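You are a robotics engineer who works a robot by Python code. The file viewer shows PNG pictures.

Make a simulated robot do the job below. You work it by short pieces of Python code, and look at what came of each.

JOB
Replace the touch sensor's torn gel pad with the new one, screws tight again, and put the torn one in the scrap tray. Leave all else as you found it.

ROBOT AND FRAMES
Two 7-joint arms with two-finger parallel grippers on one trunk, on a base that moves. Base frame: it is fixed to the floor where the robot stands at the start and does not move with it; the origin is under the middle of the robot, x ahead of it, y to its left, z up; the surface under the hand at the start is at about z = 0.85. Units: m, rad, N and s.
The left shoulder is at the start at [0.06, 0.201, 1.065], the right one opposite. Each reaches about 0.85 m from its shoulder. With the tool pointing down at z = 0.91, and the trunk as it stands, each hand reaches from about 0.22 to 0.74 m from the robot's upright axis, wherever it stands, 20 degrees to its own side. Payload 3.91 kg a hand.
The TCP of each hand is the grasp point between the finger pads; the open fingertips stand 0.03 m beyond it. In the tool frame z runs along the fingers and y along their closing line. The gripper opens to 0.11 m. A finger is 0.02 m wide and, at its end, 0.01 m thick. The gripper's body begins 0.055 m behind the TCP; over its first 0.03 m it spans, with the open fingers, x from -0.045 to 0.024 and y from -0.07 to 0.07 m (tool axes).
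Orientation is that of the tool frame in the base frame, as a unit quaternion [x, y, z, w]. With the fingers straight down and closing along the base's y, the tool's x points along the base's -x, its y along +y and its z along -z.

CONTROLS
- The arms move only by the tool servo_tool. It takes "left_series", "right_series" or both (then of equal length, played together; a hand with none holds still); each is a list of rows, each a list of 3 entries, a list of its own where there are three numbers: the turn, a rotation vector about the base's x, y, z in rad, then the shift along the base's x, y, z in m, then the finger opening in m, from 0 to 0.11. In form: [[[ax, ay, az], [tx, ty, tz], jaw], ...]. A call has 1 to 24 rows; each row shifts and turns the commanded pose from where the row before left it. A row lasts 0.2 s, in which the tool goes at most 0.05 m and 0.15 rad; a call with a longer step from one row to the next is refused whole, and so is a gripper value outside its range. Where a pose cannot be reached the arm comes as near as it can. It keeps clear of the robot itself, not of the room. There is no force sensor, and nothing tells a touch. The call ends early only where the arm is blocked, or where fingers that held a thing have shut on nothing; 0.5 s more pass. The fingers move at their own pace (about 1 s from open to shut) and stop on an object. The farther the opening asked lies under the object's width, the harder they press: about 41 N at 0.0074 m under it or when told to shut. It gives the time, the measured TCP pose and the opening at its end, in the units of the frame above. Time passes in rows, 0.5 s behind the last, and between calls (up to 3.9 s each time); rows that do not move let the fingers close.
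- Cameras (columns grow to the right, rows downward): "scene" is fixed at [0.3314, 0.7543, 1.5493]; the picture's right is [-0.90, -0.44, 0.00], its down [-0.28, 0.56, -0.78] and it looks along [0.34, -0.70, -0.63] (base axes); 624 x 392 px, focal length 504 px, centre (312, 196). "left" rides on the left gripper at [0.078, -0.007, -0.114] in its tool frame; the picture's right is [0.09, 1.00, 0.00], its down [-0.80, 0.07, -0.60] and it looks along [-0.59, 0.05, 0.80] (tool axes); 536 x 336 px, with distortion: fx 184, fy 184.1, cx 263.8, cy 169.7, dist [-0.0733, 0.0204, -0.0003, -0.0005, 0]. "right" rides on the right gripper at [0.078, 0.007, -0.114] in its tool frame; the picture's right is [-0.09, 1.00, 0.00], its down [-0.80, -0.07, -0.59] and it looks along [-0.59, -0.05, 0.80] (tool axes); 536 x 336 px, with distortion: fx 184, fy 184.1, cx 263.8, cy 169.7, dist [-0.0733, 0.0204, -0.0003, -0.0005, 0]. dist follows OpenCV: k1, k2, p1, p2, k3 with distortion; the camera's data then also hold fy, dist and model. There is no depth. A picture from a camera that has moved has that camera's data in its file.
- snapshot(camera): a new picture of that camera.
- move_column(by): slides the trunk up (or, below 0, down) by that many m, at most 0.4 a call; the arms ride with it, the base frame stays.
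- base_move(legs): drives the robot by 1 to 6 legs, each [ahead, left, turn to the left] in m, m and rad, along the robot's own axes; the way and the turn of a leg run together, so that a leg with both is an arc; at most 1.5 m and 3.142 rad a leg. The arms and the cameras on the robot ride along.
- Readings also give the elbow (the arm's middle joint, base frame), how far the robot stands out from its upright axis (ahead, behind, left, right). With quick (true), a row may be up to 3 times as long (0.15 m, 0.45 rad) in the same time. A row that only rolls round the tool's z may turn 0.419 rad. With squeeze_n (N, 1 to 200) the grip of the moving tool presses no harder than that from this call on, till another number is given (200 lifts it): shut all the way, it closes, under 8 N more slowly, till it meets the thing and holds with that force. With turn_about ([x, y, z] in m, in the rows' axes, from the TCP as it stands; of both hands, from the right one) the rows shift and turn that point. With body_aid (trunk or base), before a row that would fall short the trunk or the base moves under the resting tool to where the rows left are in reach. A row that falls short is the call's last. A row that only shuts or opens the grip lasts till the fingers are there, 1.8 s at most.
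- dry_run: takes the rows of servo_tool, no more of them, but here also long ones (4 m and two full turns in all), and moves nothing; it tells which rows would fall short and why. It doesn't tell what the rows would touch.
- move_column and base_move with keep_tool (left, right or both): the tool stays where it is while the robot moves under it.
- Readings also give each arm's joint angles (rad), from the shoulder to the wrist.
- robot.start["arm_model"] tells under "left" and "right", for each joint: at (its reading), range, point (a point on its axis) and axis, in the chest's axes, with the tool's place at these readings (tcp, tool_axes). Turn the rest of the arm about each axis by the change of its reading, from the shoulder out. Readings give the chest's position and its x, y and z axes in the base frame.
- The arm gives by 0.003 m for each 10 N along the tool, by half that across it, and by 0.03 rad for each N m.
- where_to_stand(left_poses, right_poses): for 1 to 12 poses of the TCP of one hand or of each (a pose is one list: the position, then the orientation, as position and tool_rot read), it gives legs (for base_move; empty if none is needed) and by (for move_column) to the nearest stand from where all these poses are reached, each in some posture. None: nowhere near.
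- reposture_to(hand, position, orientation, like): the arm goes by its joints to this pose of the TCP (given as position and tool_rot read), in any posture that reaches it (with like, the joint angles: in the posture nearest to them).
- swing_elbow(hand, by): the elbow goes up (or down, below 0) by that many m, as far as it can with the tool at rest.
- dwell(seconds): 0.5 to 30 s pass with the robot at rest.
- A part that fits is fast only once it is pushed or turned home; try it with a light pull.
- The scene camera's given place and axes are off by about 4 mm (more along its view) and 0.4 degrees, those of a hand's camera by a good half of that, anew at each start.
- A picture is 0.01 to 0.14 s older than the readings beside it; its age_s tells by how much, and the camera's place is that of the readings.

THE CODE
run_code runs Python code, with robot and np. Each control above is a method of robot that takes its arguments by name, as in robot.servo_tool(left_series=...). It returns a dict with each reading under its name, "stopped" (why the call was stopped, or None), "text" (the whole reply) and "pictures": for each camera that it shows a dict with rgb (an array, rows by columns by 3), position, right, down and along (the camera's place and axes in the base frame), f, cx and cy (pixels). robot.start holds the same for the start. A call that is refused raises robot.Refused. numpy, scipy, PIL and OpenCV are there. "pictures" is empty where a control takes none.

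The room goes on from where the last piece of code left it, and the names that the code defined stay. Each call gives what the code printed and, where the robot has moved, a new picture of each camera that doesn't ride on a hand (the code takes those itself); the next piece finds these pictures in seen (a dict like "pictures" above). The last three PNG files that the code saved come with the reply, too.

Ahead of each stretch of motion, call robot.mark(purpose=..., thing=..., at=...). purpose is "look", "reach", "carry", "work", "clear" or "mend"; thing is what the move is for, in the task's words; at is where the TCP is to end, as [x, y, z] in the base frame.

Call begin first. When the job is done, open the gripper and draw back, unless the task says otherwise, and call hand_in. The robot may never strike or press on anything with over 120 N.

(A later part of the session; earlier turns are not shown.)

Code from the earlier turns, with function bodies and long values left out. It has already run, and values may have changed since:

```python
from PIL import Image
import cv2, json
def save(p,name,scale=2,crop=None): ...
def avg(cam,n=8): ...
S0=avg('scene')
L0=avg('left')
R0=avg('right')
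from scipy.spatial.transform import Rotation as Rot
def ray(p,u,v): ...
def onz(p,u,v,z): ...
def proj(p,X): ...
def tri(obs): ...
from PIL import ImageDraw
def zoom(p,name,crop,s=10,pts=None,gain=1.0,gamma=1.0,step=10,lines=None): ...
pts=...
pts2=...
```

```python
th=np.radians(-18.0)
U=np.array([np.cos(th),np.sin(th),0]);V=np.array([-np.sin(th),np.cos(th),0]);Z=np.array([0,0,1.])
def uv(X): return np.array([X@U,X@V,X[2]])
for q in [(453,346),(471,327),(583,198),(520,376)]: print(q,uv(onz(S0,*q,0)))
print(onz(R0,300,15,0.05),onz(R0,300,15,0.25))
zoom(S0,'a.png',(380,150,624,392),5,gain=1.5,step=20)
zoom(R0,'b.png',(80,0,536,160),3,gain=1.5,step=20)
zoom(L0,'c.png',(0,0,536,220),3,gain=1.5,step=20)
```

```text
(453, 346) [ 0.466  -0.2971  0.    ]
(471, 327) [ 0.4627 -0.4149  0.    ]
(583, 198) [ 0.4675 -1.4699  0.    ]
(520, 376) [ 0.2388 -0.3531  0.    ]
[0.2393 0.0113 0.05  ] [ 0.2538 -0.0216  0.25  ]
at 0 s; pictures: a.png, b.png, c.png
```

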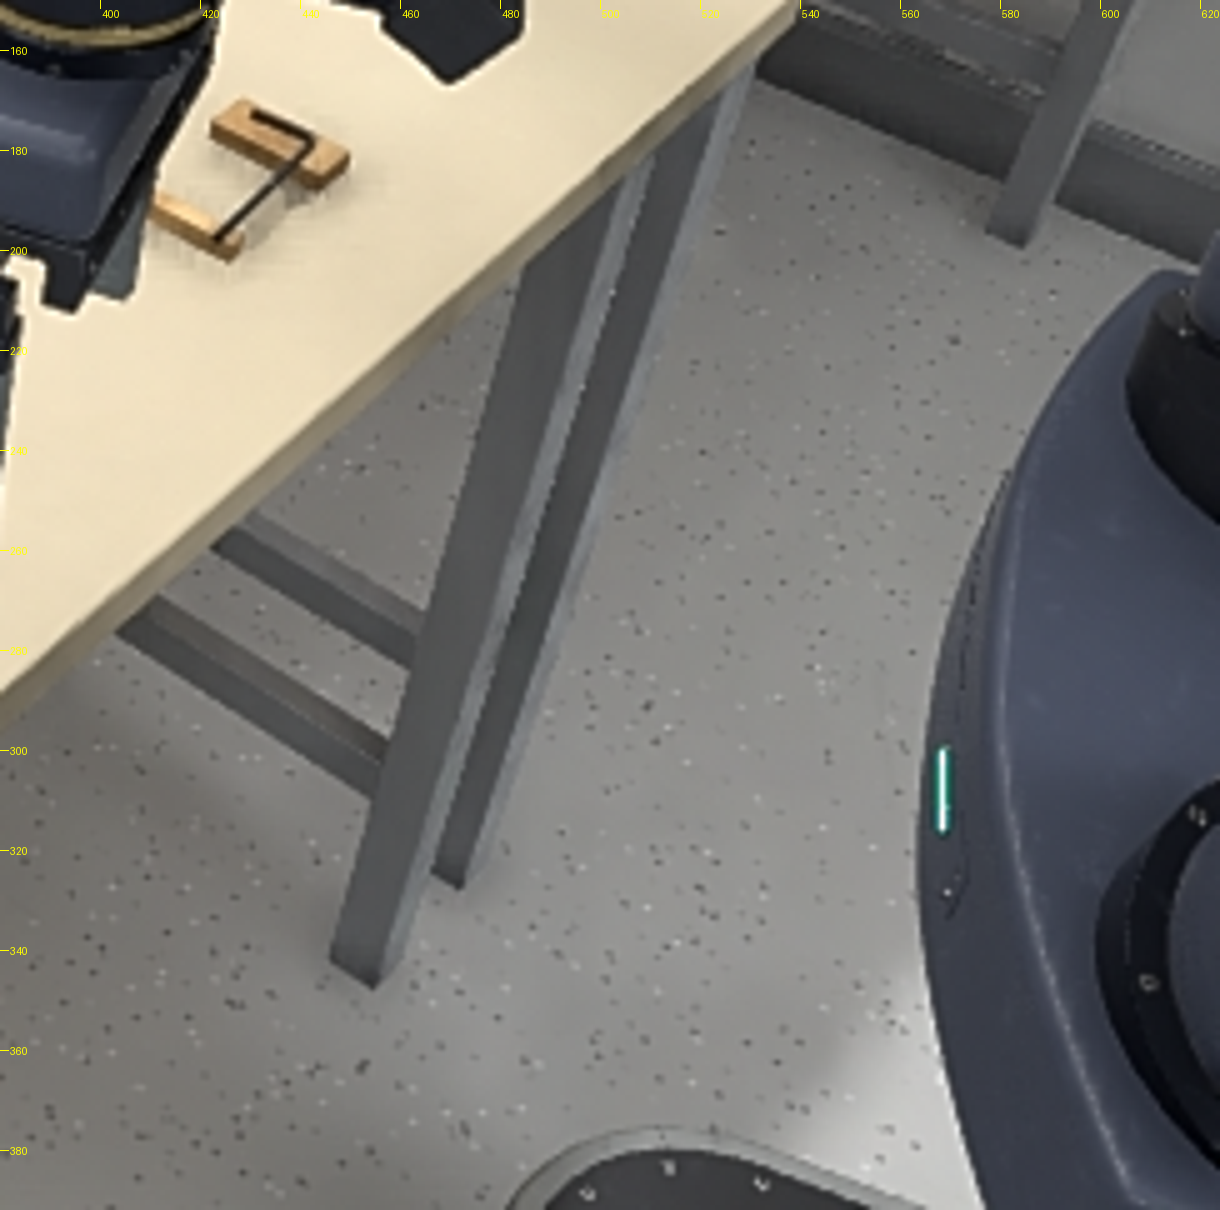

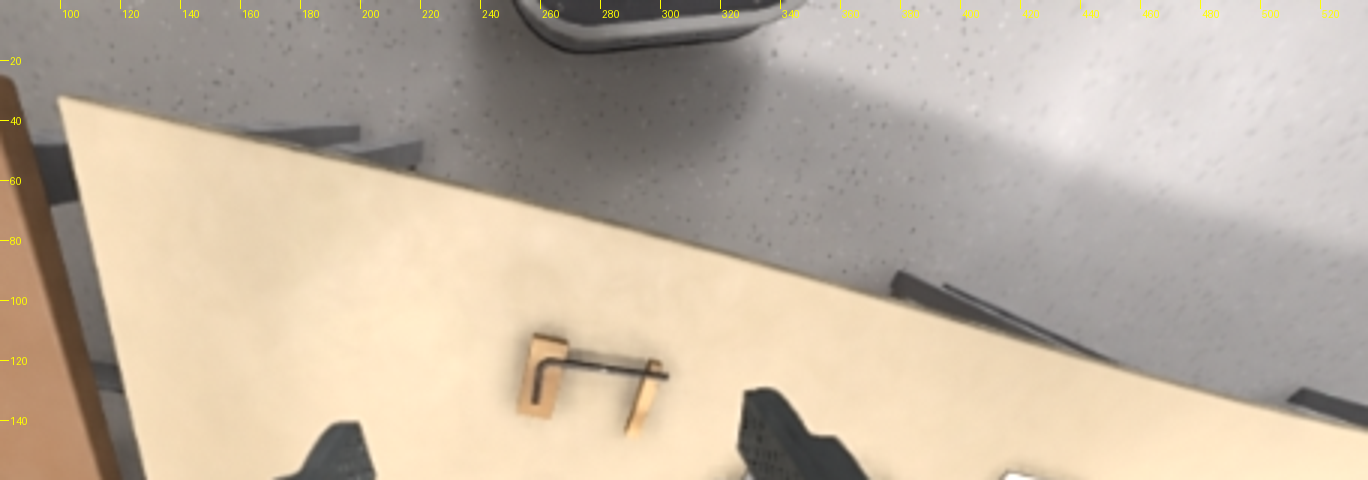

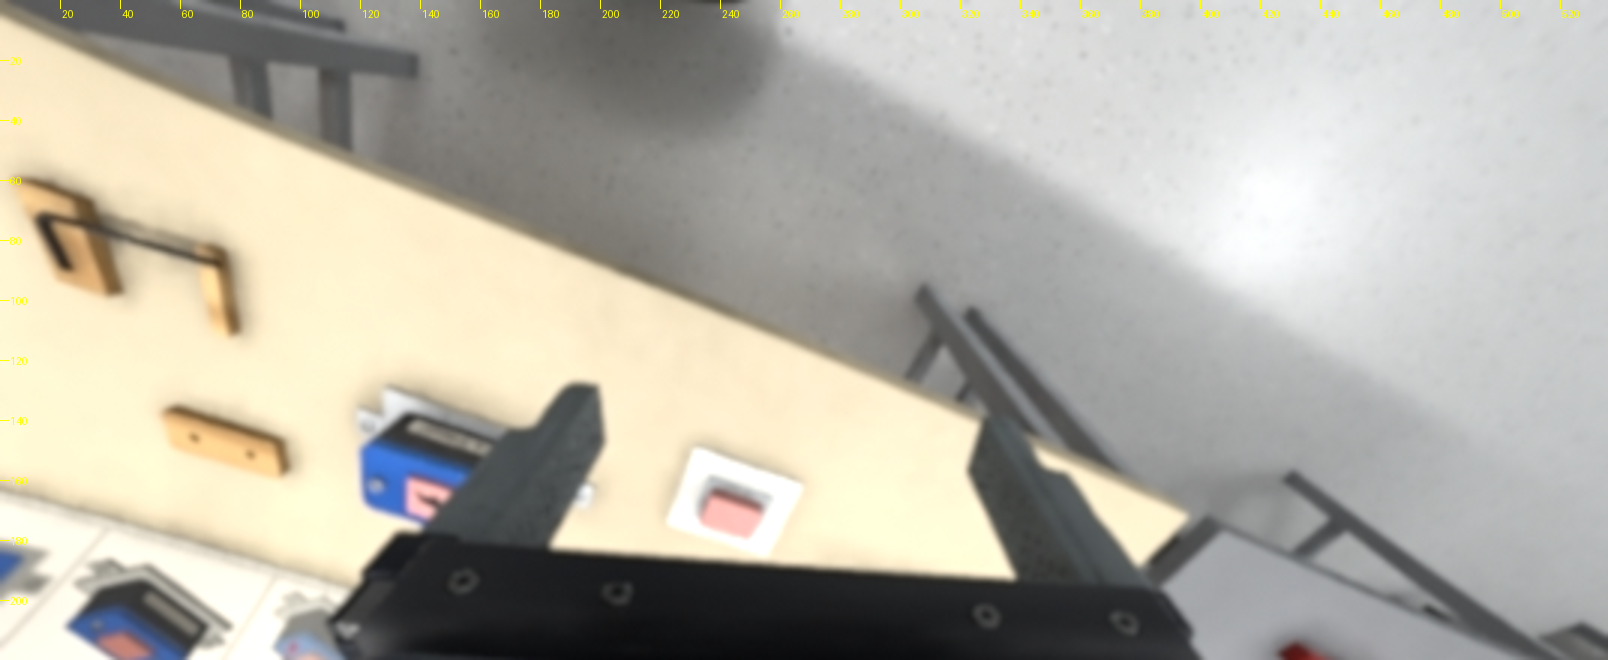

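```python
from scipy.optimize import least_squares
AM=robot.start['arm_model']
def fk(h,q,allp=False):
    m=AM[h];R=np.eye(3);t=np.zeros(3);ps=[]
    for i in range(7):
        a=np.array(m['axis'][i]);a=a/np.linalg.norm(a);p=np.array(m['point'][i])
        ps.append(R@p+t)
        Ri=Rot.from_rotvec(a*(q[i]-m['at'][i])).as_matrix()
        t=R@(p-Ri@p)+t;R=R@Ri
    out=(R@np.array(m['tcp'])+t,R@np.array(m['tool_axes']).T)
    return out+(ps,) if allp else out
def ik(h,p,R,q0=None,w=0.003):
    m=AM[h];q0=np.array(m['at'] if q0 is None else q0);lo,hi=np.array(m['range']).T
    def f(q):
        pp,RR=fk(h,q);return np.r_[pp-p,0.3*Rot.from_matrix(RR@R.T).as_rotvec(),w*(q-q0)*[1,1,1,1,1,1,.1]]
    s=least_squares(f,np.clip(q0,lo+1e-3,hi-1e-3),bounds=(lo,hi));return s.x,np.linalg.norm(s.fun[:6])
Rz=lambda d:Rot.from_euler('z',d,degrees=True).as_matrix()
Rx=lambda d:Rot.from_euler('x',d,degrees=True).as_matrix()
Ry=lambda d:Rot.from_euler('y',d,degrees=True).as_matrix()
D0=np.diag([-1.,1,-1])
def test(su,sv,cz=1.064):
    print('stand',su,sv,cz)
    T=[('right','key',(.505,.02,.88),Rz(95)@D0),('right','block',(.657,0,.89),D0),('right','sL',(.596,.252,.935),D0),('right','pad',(.554,.411,.89),Rz(0)@D0),
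    ('right','tray',(.64,.56,.89),Rz(0)@D0),('right','trayup',(.64,.56,.96),Rz(0)@D0),('left','sR',(.636,.167,.96),D0),('left','sR2',(.596,.127,.96),Rz(-90)@D0),('left','sL',(.596,.292,.96),Rz(90)@D0),
    ('right','ho',(.59,sv-.05,1.05),Rx(45)@D0),('left','ho',(.565,sv-.02,1.05),Rx(-45)@D0)]
    for h,n,p,R in T:
        q,e=ik(h,np.array(p)-[su,sv,cz],R);print(h,n,np.round(q,2),round(e,4))
test(.15,.31);test(.17,.28)
```

```text
stand 0.15 0.31 1.064
right key [ 0.21  0.41 -0.05  2.15 -0.61  0.58 -1.4 ] 0.0001
right block [ 0.21  0.69  0.01  1.56 -0.46  0.88  0.09] 0.0
right sL [-0.24  0.71  0.21  1.74 -0.57  0.94  0.81] 0.0
right pad [-0.53  1.01  0.26  1.57 -0.62  0.92  1.16] 0.0
right tray [-0.74  1.51  0.2   0.55 -0.45  1.36  0.93] 0.0002
right trayup [-0.77  1.45  0.2   0.47 -0.43  1.51  0.91] 0.0003
left sR [-0.63  1.1   0.14  1.08 -0.41  1.23  0.9 ] 0.0001
left sR2 [-0.71  1.12  0.17  1.1  -0.42  1.23 -0.57] 0.0001
left sL [-0.46  0.78  0.14  1.59 -0.46  1.03  2.43] 0.0
right ho [ 0.12  0.43  0.32  1.8   0.39  0.89 -0.07] 0.0
left ho [-0.07  0.46  0.31  1.87  0.41  0.73  0.05] 0.0001
stand 0.17 0.28 1.064
right key [ 0.15  0.39 -0.03  2.24 -0.68  0.55 -1.24] 0.0001
right block [ 0.16  0.65  0.02  1.67 -0.49  0.83  0.19] 0.0
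right sL [-0.3   0.72  0.23  1.76 -0.59  0.93  0.91] 0.0
right pad [-0.59  1.05  0.28  1.54 -0.62  0.94  1.23] 0.0
right tray [-0.8   1.58  0.2   0.45 -0.44  1.41  0.96] 0.0003
right trayup [-0.84  1.52  0.2   0.33 -0.42  1.57  0.93] 0.0004
left sR [-0.59  1.    0.15  1.26 -0.43  1.16  0.92] 0.0
left sR2 [-0.68  1.02  0.19  1.29 -0.44  1.15 -0.53] 0.0
left sL [-0.42  0.7   0.15  1.72 -0.48  0.98  2.43] 0.0
right ho [ 0.1   0.38  0.3   1.88  0.42  0.87 -0.1 ] 0.0001
left ho [-0.08  0.41  0.31  1.94  0.45  0.7   0.03] 0.0001
at 0 s; pictures: none, as the robot has not moved
```

```python
tgt=0.17*U+0.31*V
leg=Rz(9)@tgt*1.004
robot.mark(purpose='reach',thing='touch sensor and hex key',at=list(map(float,tgt+Rz(-18)@np.array([0.4024,-0.1899,1.1225]))))
r=robot.base_move(legs=[[float(leg[0]),float(leg[1]),float(th)]])
print(r['text']); last=r
S1=avg('scene');L1=avg('left');R1=avg('right')
for p in (L1,R1): print({k:v for k,v in p.items() if k in('position','right','down','along')})
save(L1,'a.png',2.5);save(R1,'b.png',2.5)
print(robot.snapshot(camera='right').keys())
```

```text
t: 2.6
left_position: [0.7759, 0.3301, 1.102]
left_tool_rot: [0.158, 0.987, 0.001, -0.002]
left_opening: 0.11
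left_joint angles: [-0.12, 0.311, -0.031, 1.51, -0.346, 1.368, 0.169]
left_elbow: [0.5052, 0.4744, 1.3702]
right_position: [0.581, -0.0673, 1.1228]
right_tool_rot: [0.159, 0.987, 0.001, 0.0]
right_opening: 0.1099
right_joint angles: [-0.122, 0.173, 0.188, 1.691, -0.37, 1.405, 0.396]
right_elbow: [0.2697, -0.089, 1.379]
trunk travel left (down, up): [-0.509, 0.081]
robot x, y, heading: [0.2575, 0.2402, -0.318]
stands out: [0.511, 0.287, 0.366, 0.38]
chest position: [0.2584, 0.2388, 1.0647]
chest axes: [[0.9498, -0.3128, -0.0019], [0.3128, 0.9498, -0.0002], [0.0018, -0.0004, 1.0]]
{'position': array([0.7001, 0.3496, 1.215 ]), 'right': array([0.2277, 0.9737, 0.0007]), 'down': array([ 0.7841, -0.1838,  0.5928]), 'along': array([ 0.5773, -0.1345, -0.8053])}
{'position': array([ 0.5098, -0.0378,  1.2378]), 'right': array([ 0.3945,  0.9189, -0.0007]), 'down': array([ 0.7399, -0.3172,  0.5933]), 'along': array([ 0.545 , -0.2345, -0.8049])}
dict_keys(['stopped', 'text', 'taken', 'pictures'])
at 3 s; pictures: scene, a.png, b.png
```

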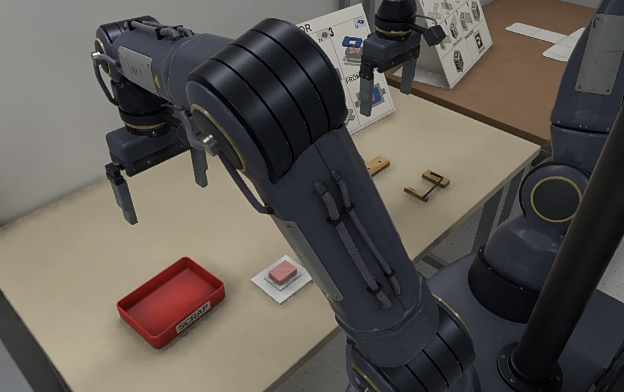

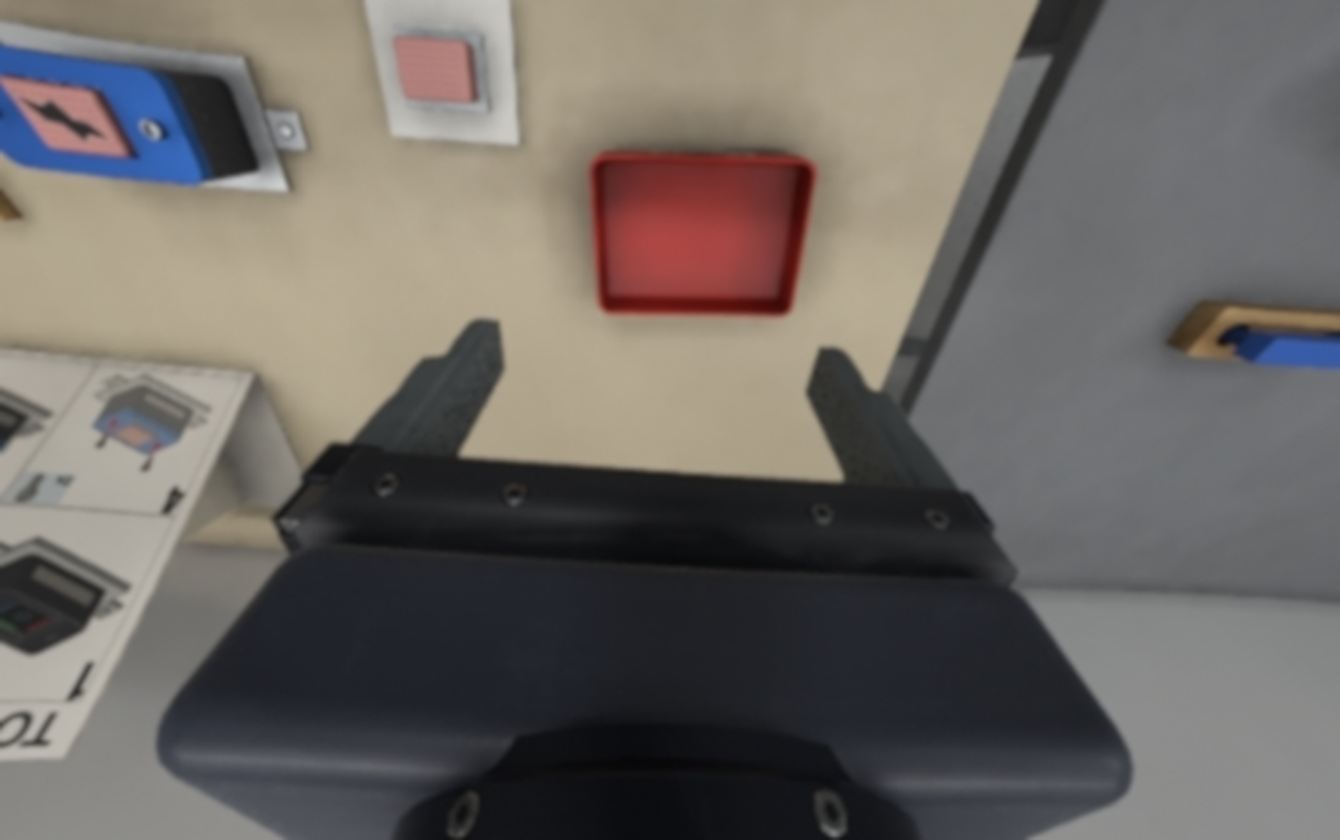

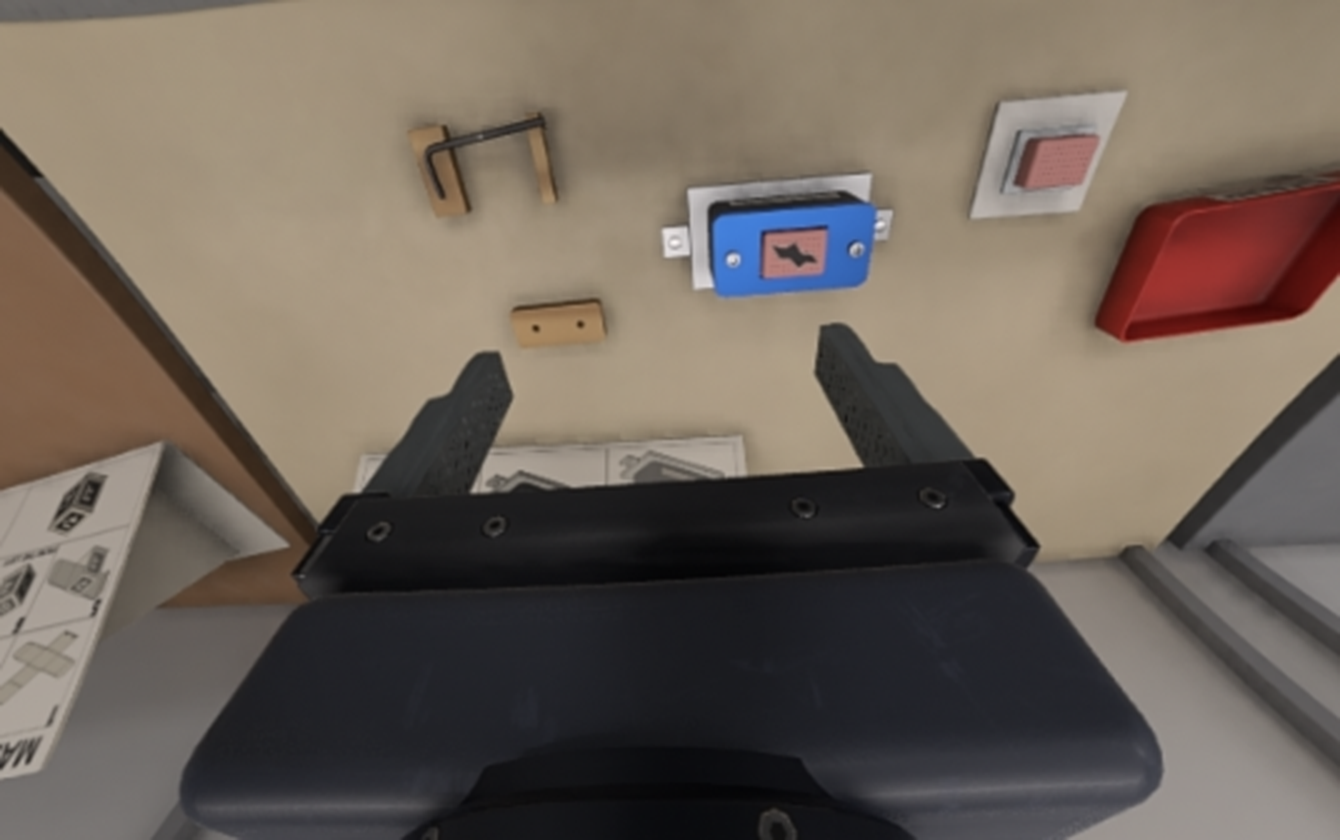

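```python
print(repr(last['right_position']),repr(last['right_tool_rot']),repr(R1['position'].tolist()))
zoom(R1,'a.png',(155,38,255,145),12)
zoom(R1,'b.png',(258,60,365,125),14)
zoom(L1,'c.png',(0,0,130,90),12)
```

```text
[0.581, -0.0673, 1.1228] [0.159, 0.987, 0.001, 0.0] [0.5098, -0.0378, 1.2378]
at 3 s; pictures: a.png, b.png, c.png
```

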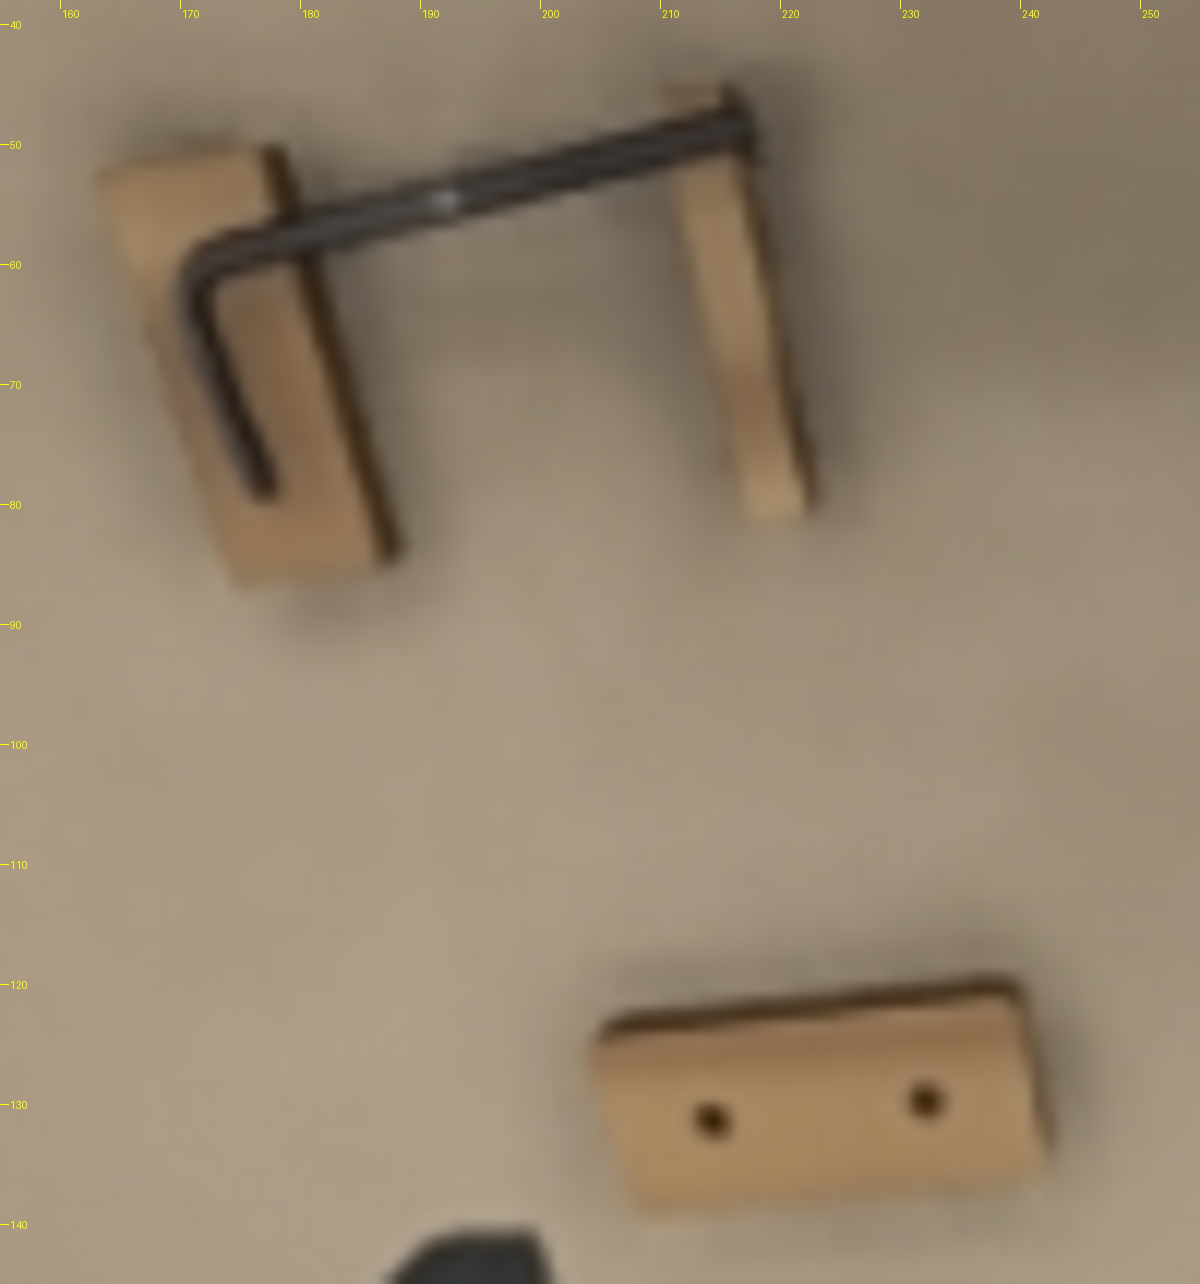

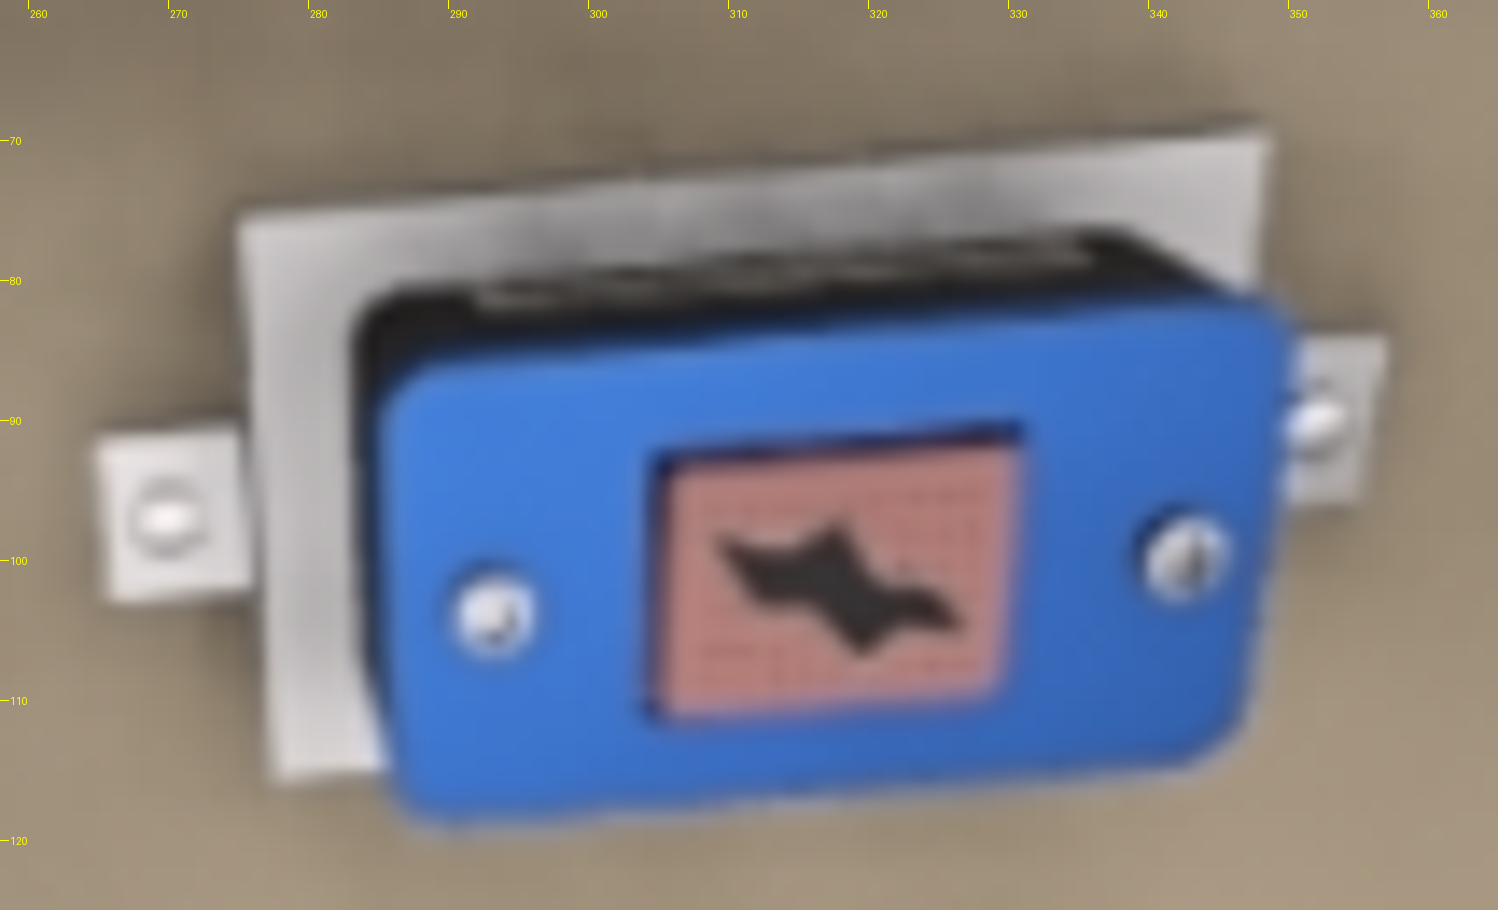

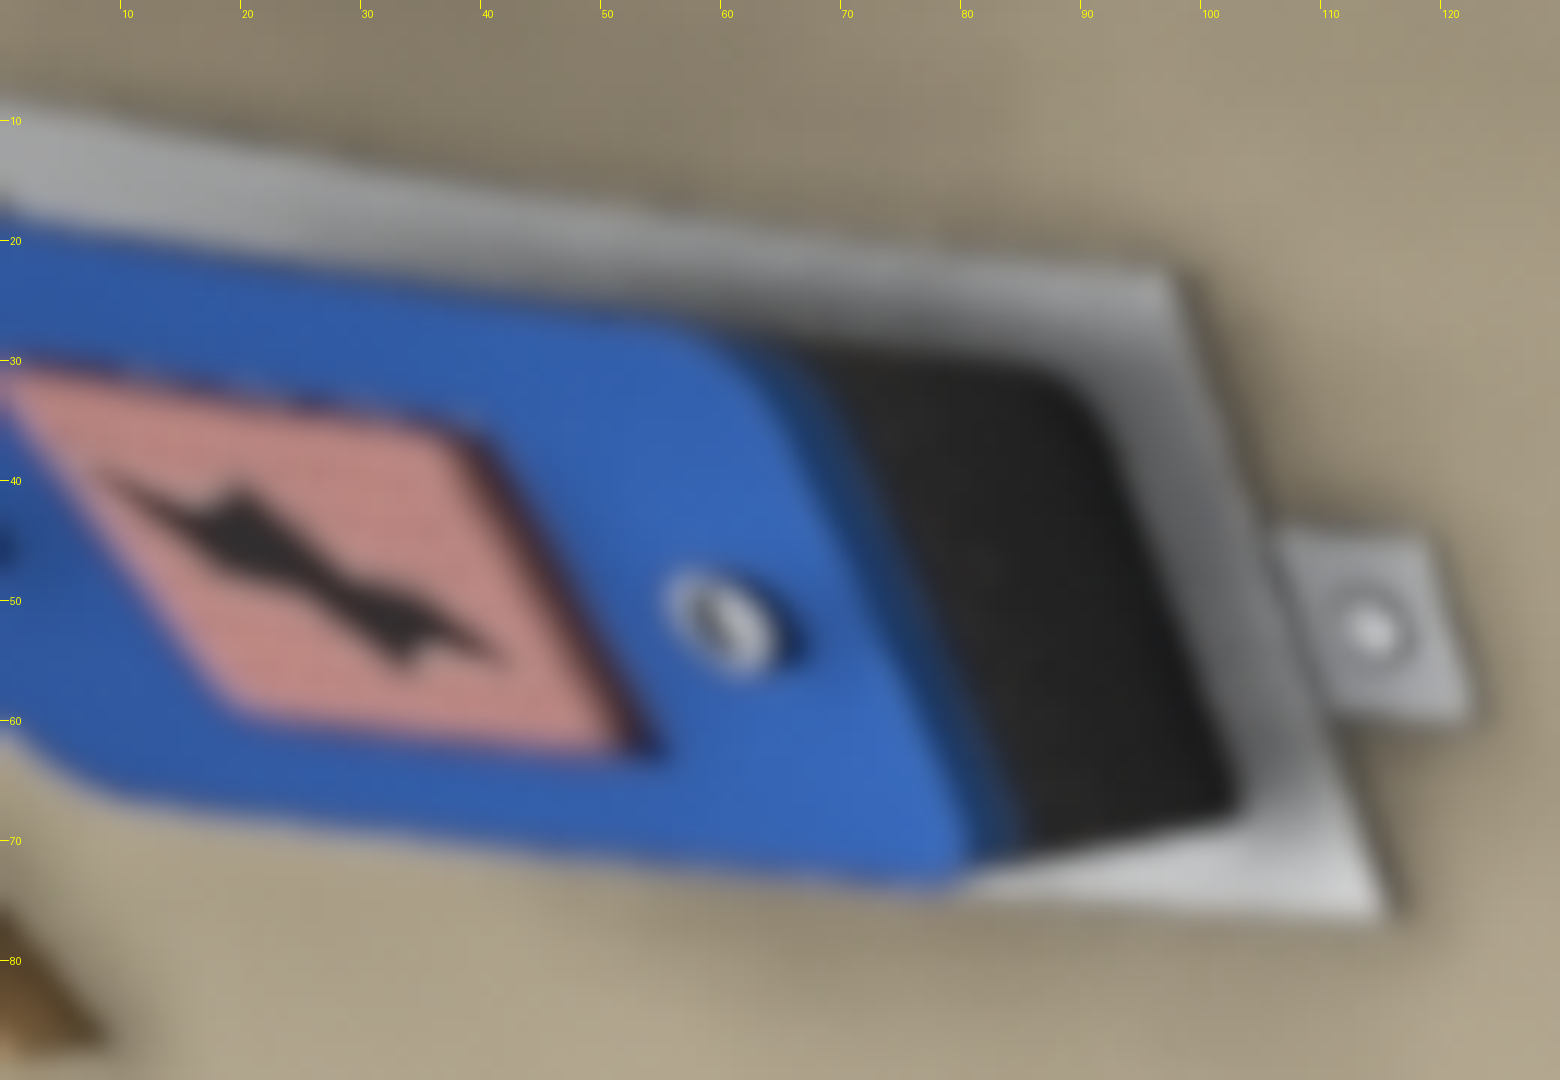

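```python
zoom(R1,'a.png',(380,28,460,95),14)
zoom(L1,'b.png',(135,0,220,65),14)
zoom(S1,'c.png',(360,145,460,210),14)
```

```text
at 3 s; pictures: a.png, b.png, c.png
```

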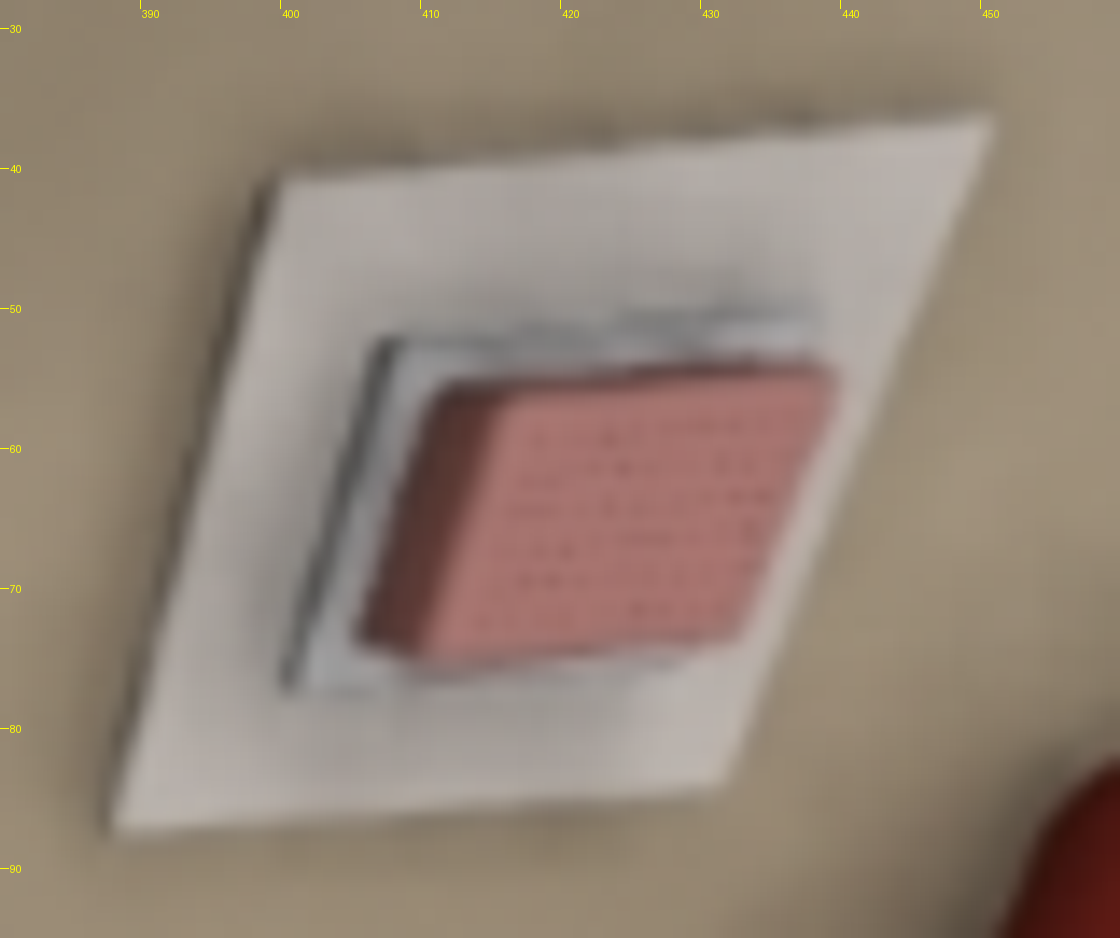

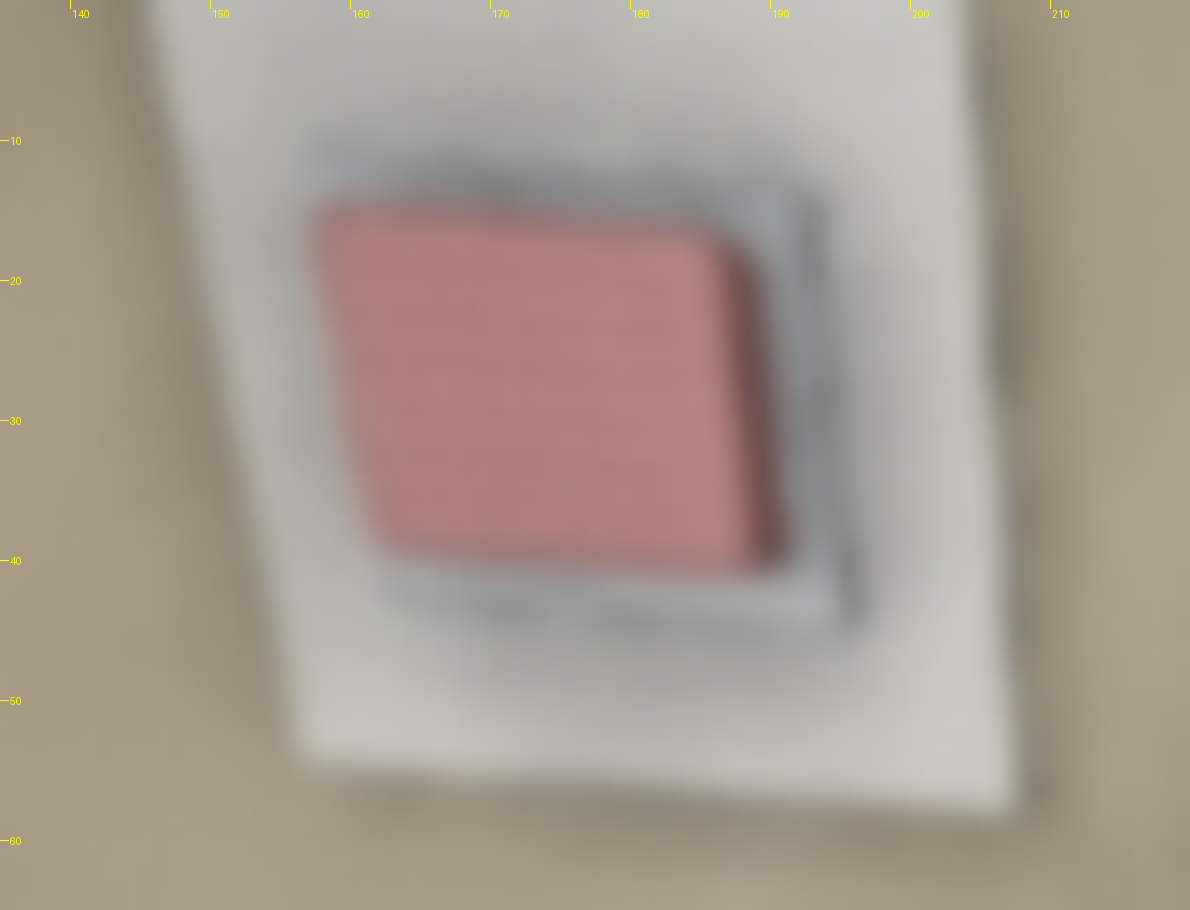

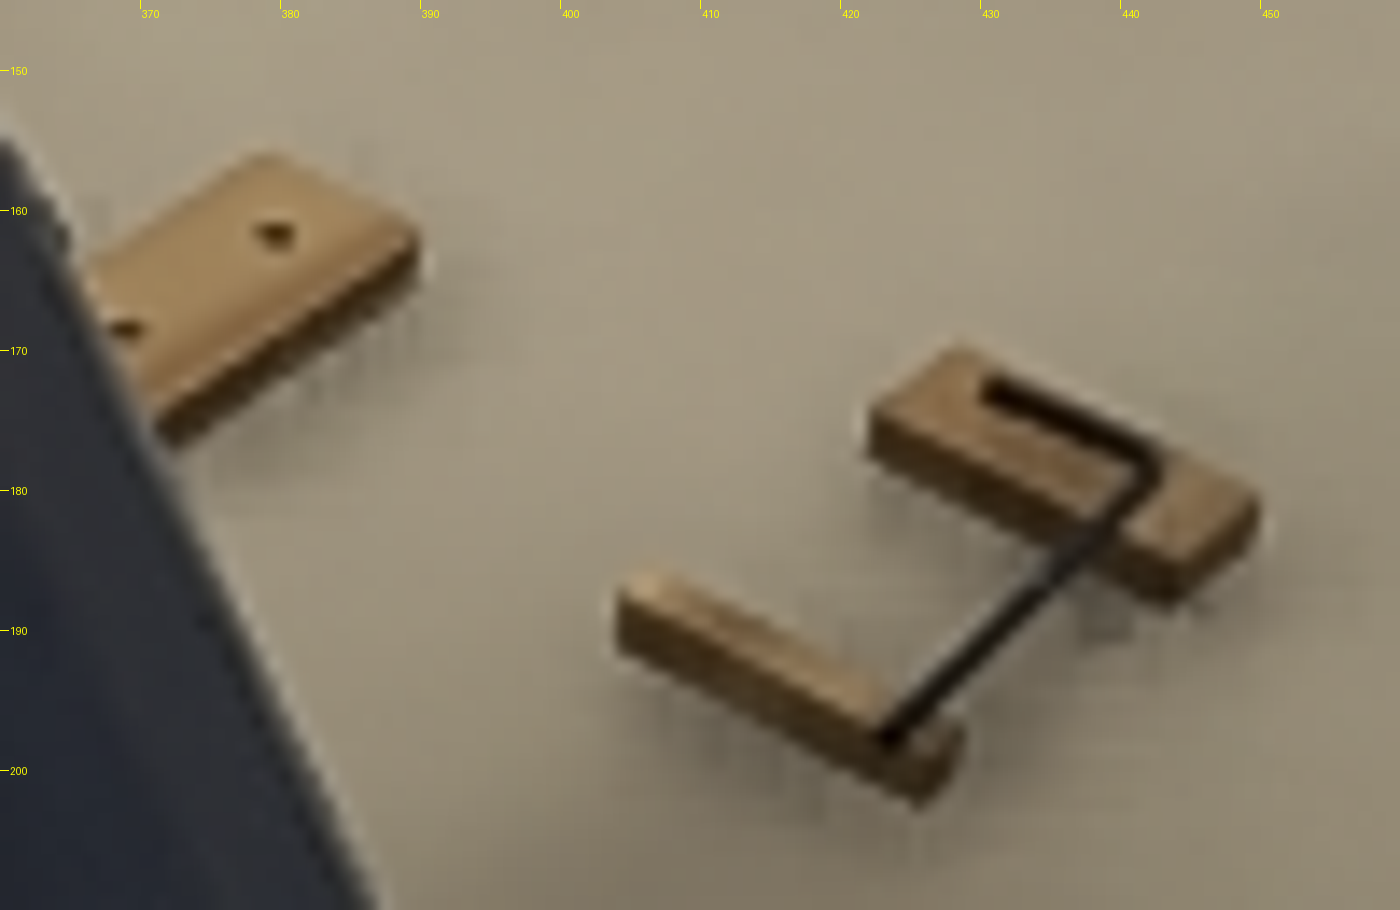

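```python
PICS={'S0':S0,'L0':L0,'R0':R0,'L1':L1,'R1':R1}
for k,rd in (('L0',robot.start),('R0',robot.start),('L1',last),('R1',last)):
    h='left' if k[0]=='L' else 'right'
    PICS[k]['tp']=np.array(rd[h+'_position']);PICS[k]['tR']=Rot.from_quat(rd[h+'_tool_rot']).as_matrix()
OBS=[]
def nm(p): return [k for k in PICS if PICS[k] is p][0]
for d in (pts,pts2):
    for k,o in d.items():
        if k=='key_corner': continue
        for p,u,v in o: OBS.append((k,nm(p),u,v,0.5))
def add(pn,s=0.3,**kw):
    for k,(u,v) in kw.items(): OBS.append((k,pn,u,v,s))
add('R1',hole1=(214.4,131.3),hole2=(232.2,129.7),boltR=(269.9,97.0),screwR=(293.2,104),screwL=(342.7,99.8),pl_b=(274.9,75.4),pl_c=(348.9,69.4),pl_a=(277.5,116),
 card_a=(387.9,87.6),card_b=(399.8,40.6),card_c=(451.4,36.2),card_d=(431.8,84.2),tabL_c=(357.2,83.9),tabL_d=(355,95.8),tabR_b=(264.7,91.1),tabR_a=(265.6,103.1),tear=(319.6,106.9),tear2=(317.7,96.8))
add('R1',.5,restA_c1=(174.2,87.2),restA_c2=(186.3,85.2),restA_c3=(176.3,50),restA_c4=(162.7,52.3),key_short_end=(177,80),key_long_end=(217.8,48.3),pad_a=(409.8,76),pad_b=(416,56),pad_c=(440.3,54.4),pad_d=(432.8,74),restB_a=(217,81.5),restB_d=(222.2,80.8))
add('L1',screwL=(60.2,52),pl_c=(97.7,22.3),pl_d=(116.2,77),tabL_c=(118.8,44.7),tabL_d=(123,60.5),card_a=(156.4,54.7),card_d=(208,58.4),tear=(33.8,56.5),tear2=(19.7,39.9))
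add('L1',.5,pad_a=(161.5,39.7),pad_b=(156.7,14),pad_c=(186.3,16.2),pad_d=(188.7,41.3))
add('S0',screwL=(326.4,204),hole1=(379.6,161.6),hole2=(368.9,168.5),pl_c=(331,241.8),pl_d=(303,223.5),tabL_c=(313.2,241.5),tabL_d=(305,236),restB_a=(406.3,184.7),restB_d=(403.8,187))
add('R0',.4,tabR_b=(318,160.5),tabR_a=(314.8,168.2),pl_a=(318.8,178.6),pl_c=(379.6,163.8))
add('L0',.4,pl_b=(127.7,128.7),tabR_b=(118.8,135.5))
def camR(p):
    M=np.stack([p['right'],p['down'],p['along']],1);u,_,vt=np.linalg.svd(M);return u@vt
def corr(p,m,n=np.zeros(6)):
    R=camR(p);pos=np.array(p['position'])+R@m[:3]+n[:3]
    R=Rot.from_rotvec(n[3:]).as_matrix()@R@Rot.from_rotvec(m[3:]).as_matrix()
    q=dict(p);q.update(position=pos,right=R[:,0],down=R[:,1],along=R[:,2]);return q
MNT={c:np.zeros(6) for c in 'SLR'};LM={};NZ={}
def BA(verbose=True):
    names=sorted({o[0] for o in OBS});pn=sorted({o[1] for o in OBS})
    for k in names:
        if k not in LM: LM[k]=tri([(PICS[o[1]],o[2],o[3]) for o in OBS if o[0]==k])[0]
    x0=np.r_[np.concatenate([MNT[c] for c in 'SLR']),np.concatenate([NZ.get(p,np.zeros(6)) for p in pn]),np.concatenate([LM[k] for k in names])]
    G={p:([names.index(o[0]) for o in OBS if o[1]==p],np.array([o[2:] for o in OBS if o[1]==p])) for p in pn}
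    def f(x):
        M=x[:18].reshape(3,6);N=x[18:18+6*len(pn)].reshape(-1,6);X=x[18+6*len(pn):].reshape(-1,3);r=[]
        for i,p in enumerate(pn):
            idx,a=G[p];r.append(((proj(corr(PICS[p],M['SLR'.index(p[0])],N[i]),X[idx])-a[:,:2])/a[:,2:]).ravel())
        r.append((M/np.array([[.003]*3+[.005]*3,[.0015]*3+[.003]*3,[.0015]*3+[.003]*3])).ravel())
        r.append((N/np.array([.0005]*3+[.0015]*3)).ravel())
        return np.concatenate(r)
    s=least_squares(f,x0,x_scale=1e-3,loss='soft_l1');x=s.x
    for i,c in enumerate('SLR'): MNT[c]=x[6*i:6*i+6]
    for i,p in enumerate(pn): NZ[p]=x[18+6*i:24+6*i]
    for i,k in enumerate(names): LM[k]=x[18+6*len(pn):].reshape(-1,3)[i]
    if verbose:
        print('rms',np.sqrt(np.mean(s.fun**2)))
        for c in MNT: print(c,MNT[c]*1000)
        for p in pn: print(p,np.round(NZ[p]*1000,2))
        for k in names: print(k,LM[k],uv(LM[k]))
BA()
def C(n): return corr(PICS[n],MNT[n[0]],NZ.get(n,np.zeros(6)))
for k in ('L0','L1','R0','R1'):
    p=PICS[k];print(k,p['tR'].T@(p['position']-p['tp']),Rot.from_matrix(p['tR'].T@camR(p)).as_rotvec())
print(onz(C('R1'),170.3,59.6,.86))
```

```text
rms 0.44572179742493545
S [ 0.0173  1.1535 -1.3017  0.9376  1.5728 -0.8566]
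L [-1.153   1.2564 -0.9602 -0.1996 -2.5655 -0.2165]
R [ 0.0343 -2.3257  0.6022  0.6606  0.5295  1.1469]
L0 [ 0.02 -0.08  0.08  0.01 -0.03 -0.84]
L1 [ 0.02 -0.03  0.06 -0.45  0.08  0.52]
R0 [ 0.13 -0.17  0.11 -0.94 -0.61  0.21]
R1 [-0.15  0.25 -0.27  2.18  0.34 -0.36]
S0 [-0.02  0.04 -0.   -0.14  0.09 -0.06]
boltR [ 0.6044 -0.0639  0.8532] [0.5946 0.126  0.8532]
card_a [0.6775 0.1624 0.854 ] [0.5941 0.3638 0.854 ]
card_b [0.602  0.1865 0.8532] [0.5149 0.3634 0.8532]
card_c [0.63   0.2721 0.853 ] [0.5151 0.4535 0.853 ]
card_d [0.7051 0.2476 0.8544] [0.5941 0.4534 0.8544]
hole1 [ 0.6221 -0.2041  0.8595] [ 0.6548 -0.0019  0.8595]
hole2 [ 0.6346 -0.1661  0.8596] [0.6549 0.0382 0.8596]
key_long_end [ 0.4892 -0.1138  0.8599] [0.5005 0.0429 0.8599]
key_short_end [ 0.5016 -0.2123  0.8612] [ 0.5426 -0.0469  0.8612]
pad_a [0.6621 0.1919 0.874 ] [0.5704 0.3871 0.874 ]
pad_b [0.6319 0.2014 0.8739] [0.5387 0.3868 0.8739]
pad_c [0.6454 0.2424 0.8736] [0.5389 0.43   0.8736]
pad_d [0.6752 0.2326 0.8742] [0.5703 0.4299 0.8742]
pl_a [ 0.6471 -0.064   0.8544] [0.6352 0.1391 0.8544]
pl_b [ 0.5706 -0.04    0.8539] [0.5551 0.1382 0.8539]
pl_c [0.6139 0.0932 0.8538] [0.555  0.2784 0.8538]
pl_d [0.6897 0.0666 0.8516] [0.6354 0.2764 0.8516]
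restA_c1 [ 0.5093 -0.2267  0.8589] [ 0.5545 -0.0582  0.8589]
restA_c2 [ 0.517  -0.2023  0.8586] [ 0.5542 -0.0327  0.8586]
restA_c3 [ 0.461  -0.1838  0.8578] [ 0.4952 -0.0324  0.8578]
restA_c4 [ 0.4533 -0.2081  0.8583] [ 0.4954 -0.0579  0.8583]
restB_a [ 0.5362 -0.1445  0.86  ] [0.5546 0.0283 0.86  ]
restB_d [ 0.539  -0.1351  0.8591] [0.5544 0.0381 0.8591]
screwL [0.6428 0.0553 0.9124] [0.5943 0.2513 0.9124]
screwR [ 0.6166 -0.0269  0.912 ] [0.5948 0.165  0.912 ]
tabL_c [0.6473 0.1053 0.8517] [0.5831 0.3002 0.8517]
tabL_d [0.6694 0.0977 0.8518] [0.6065 0.2998 0.8518]
tabR_a [ 0.6126 -0.0768  0.8525] [0.6064 0.1162 0.8525]
tabR_b [ 0.5904 -0.0696  0.8505] [0.583  0.1163 0.8505]
tear [0.6392 0.0145 0.9136] [0.6034 0.2113 0.9136]
tear2 [0.6207 0.0157 0.9134] [0.5854 0.2068 0.9134]
L0 [ 0.0777 -0.0051 -0.1124] [-0.5138 -0.4713  1.427 ]
L1 [ 0.0786 -0.005  -0.1127] [-0.5149 -0.4731  1.4281]
R0 [ 0.0776  0.0059 -0.1149] [-0.4833 -0.5269  1.601 ]
R1 [ 0.0769  0.0059 -0.115 ] [-0.4793 -0.5266  1.5943]
[ 0.4684 -0.2027  0.86  ]
at 3 s; pictures: none, as the robot has not moved
```

```python
W=Rz(-18)
def pose(rd,h): return W.T@np.array(rd[h+'_position']),W.T@Rot.from_quat(rd[h+'_tool_rot']).as_matrix()
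CMD={}
for h in ('left','right'):
    p,R=pose(last,h);CMD[h]=[p,R,0.11]
def eul(R): return Rot.from_matrix(R@D0.T).as_euler('zyx',degrees=True)
def rv(R): return Rot.from_matrix(R).as_rotvec()
def Ex(v): return Rot.from_rotvec(v).as_matrix()
def prof(n):
    if n<=3: return np.arange(1,n+1)/n
    w=np.ones(n);w[0]=w[-1]=.35
    if n>5: w[1]=w[-2]=.75
    return np.cumsum(w)/w.sum()
def path(h,wps,n=None,dl=0.04,da=0.13,start=None):
    # wps: list of (p,R,jaw); rounded corners, eased ends
    c=start or CMD[h];K=[c]
    for p,R,j in wps: K.append([K[-1][0] if p is None else np.array(p,float),K[-1][1] if R is None else R,K[-1][2] if j is None else j])
    L=[max(np.linalg.norm(b[0]-a[0])/dl,np.linalg.norm(rv(b[1]@a[1].T))/da,1e-6) for a,b in zip(K,K[1:])]
    T=np.r_[0,np.cumsum(L)]
    if n is None: n=int(np.ceil(T[-1]+(1.8 if T[-1]>3 else 0)))
    out=[]
    for s in prof(n)*T[-1]:
        i=min(np.searchsorted(T,s-1e-9)-1,len(L)-1);i=max(i,0);f=(s-T[i])/L[i];a,b=K[i],K[i+1]
        out.append([a[0]+f*(b[0]-a[0]),Ex(f*rv(b[1]@a[1].T))@a[1],b[2]])
    return out
def rows(h,seq,start=None):
    c=start or CMD[h];o=[]
    for q in seq:
        o.append([(W@rv(q[1]@c[1].T)).tolist(),(W@(q[0]-c[0])).tolist(),float(q[2])]);c=q
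    return o
def dry(**seqs):
    r=robot.dry_run(**{h+'_series':rows(h,s) for h,s in seqs.items()});print(r['text']);return r
LOG=[]
def rep(hs=('left','right')):
    for h in hs:
        p,R=pose(last,h)
        print(h,'p',p,'err mm',np.round((p-CMD[h][0])*1e3,2),'rot err mrad',np.round(rv(R@CMD[h][1].T)*1e3,1),'eul',np.round(eul(R),2),'open',last[h+'_opening'],'q',last[h+'_joint angles'])
def run(kw={},quiet=False,**seqs):
    global last
    n=max(len(s) for s in seqs.values())
    seqs={h:list(s)+[s[-1]]*(n-len(s)) for h,s in seqs.items()}
    for i in range(0,n,24):
        r=robot.servo_tool(**{h+'_series':rows(h,s[i:i+24]) for h,s in seqs.items()},**kw);last=r
        for h,s in seqs.items(): CMD[h]=list(s[min(i+23,n-1)])
        LOG.append(({h:list(CMD[h]) for h in CMD},{k:v for k,v in r.items() if k!='pictures'}))
        if r['stopped']: print('STOPPED',r['stopped'],r['text']);break
    if not quiet: rep(seqs.keys())
    return r
def snap(h,n=10,name=None):
    p=avg(h,n)
    if h!='scene':
        p['tp']=np.array(last[h+'_position']);p['tR']=Rot.from_quat(last[h+'_tool_rot']).as_matrix();p['cmd']=list(CMD[h]);p['open']=last[h+'_opening']
    p['log']=len(LOG)-1
    name=name or h[0].upper()+str(len(LOG)+1);PICS[name]=p;print('pic',name);return p
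kb=np.array([.5081,-.048,.8615]);kl=np.array([-.0833,.9965,0])
g=kb+.064*kl
sR=path('right',[([g[0],g[1],.915],Rz(94.8)@D0,.03)],n=15)
sL=path('left',[([.50,.21,1.05],Rx(-45)@D0,.022)],n=15)
dry(right=sR,left=sL)
HB=np.array([.47,.06,.96]);RA=Rx(45)@D0;RB=Rx(-45)@D0
pA=HB-RA@[.064,0,.022];pB=HB-RB@[.038,0,.022]
dry(right=[sR[-1],[np.array([g[0],g[1],.8835]),Rz(94.8)@D0,.005],[pA,RA,.005],[pA,RA,.005]],left=[sL[-1],sL[-1],[pB-RB@[0,0,.05],RB,.022],[pB,RB,.022]])
```

```text
every row is in reach
every row is in reach
at 3 s; pictures: scene
```

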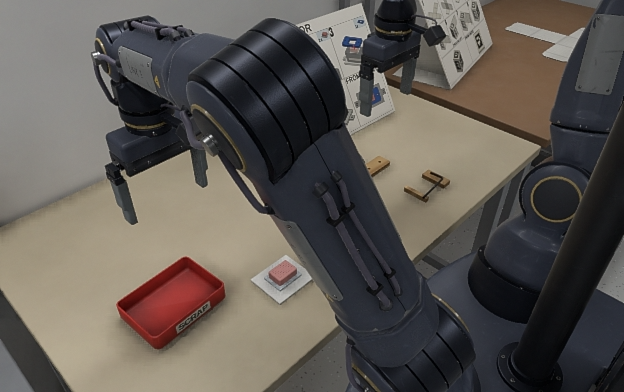

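```python
def mark(purpose,thing,p): robot.mark(purpose=purpose,thing=thing,at=[float(x) for x in W@np.array(p)])
mark('reach','hex key',[g[0],g[1],.8835])
run(right=sR,left=sL);print(last['text'])
a=snap('right');b=snap('left')
save(a,'a.png',2.5);save(b,'b.png',2.5)
```

```text
right p [0.5016 0.0166 0.9151] err mm [-1.15  0.84  0.1 ] rot err mrad [-0.  -0.  -2.2] eul [94.68  0.   -0.  ] open 0.0295 q [0.312, 0.25, 0.094, 2.22, -0.604, 0.682, -1.401]
left p [0.4991 0.2092 1.0521] err mm [-0.91 -0.83  2.1 ] rot err mrad [-3.7 -3.3 -1.9] eul [ -0.21  -0.06 -45.21] open 0.0218 q [-0.288, 0.412, 0.386, 2.061, 0.449, 0.469, 0.246]
t: 6.7
left_position: [0.5393, 0.0447, 1.0521]
left_tool_rot: [0.146, 0.912, -0.38, -0.059]
left_opening: 0.0218
left_joint angles: [-0.288, 0.412, 0.386, 2.061, 0.449, 0.469, 0.246]
left_elbow: [0.5239, 0.4389, 1.3657]
right_position: [0.4822, -0.1392, 0.9151]
right_tool_rot: [-0.62, 0.784, 0.0, 0.0]
right_opening: 0.0295
right_joint angles: [0.312, 0.25, 0.094, 2.22, -0.604, 0.682, -1.401]
right_elbow: [0.2828, -0.1235, 1.3651]
left joints allow a turn about the tool's z of: [4.712, -3.142]
right joints allow a turn about the tool's z of: [5.934, -1.745]
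trunk travel left (down, up): [-0.509, 0.081]
robot x, y, heading: [0.2574, 0.2401, -0.318]
stands out: [0.39, 0.287, 0.343, 0.406]
chest position: [0.2579, 0.2386, 1.0637]
chest axes: [[0.9499, -0.3127, -0.0012], [0.3127, 0.9499, 0.0006], [0.001, -0.0009, 1.0]]
pic R2
pic L2
at 7 s; pictures: scene, a.png, b.png
```

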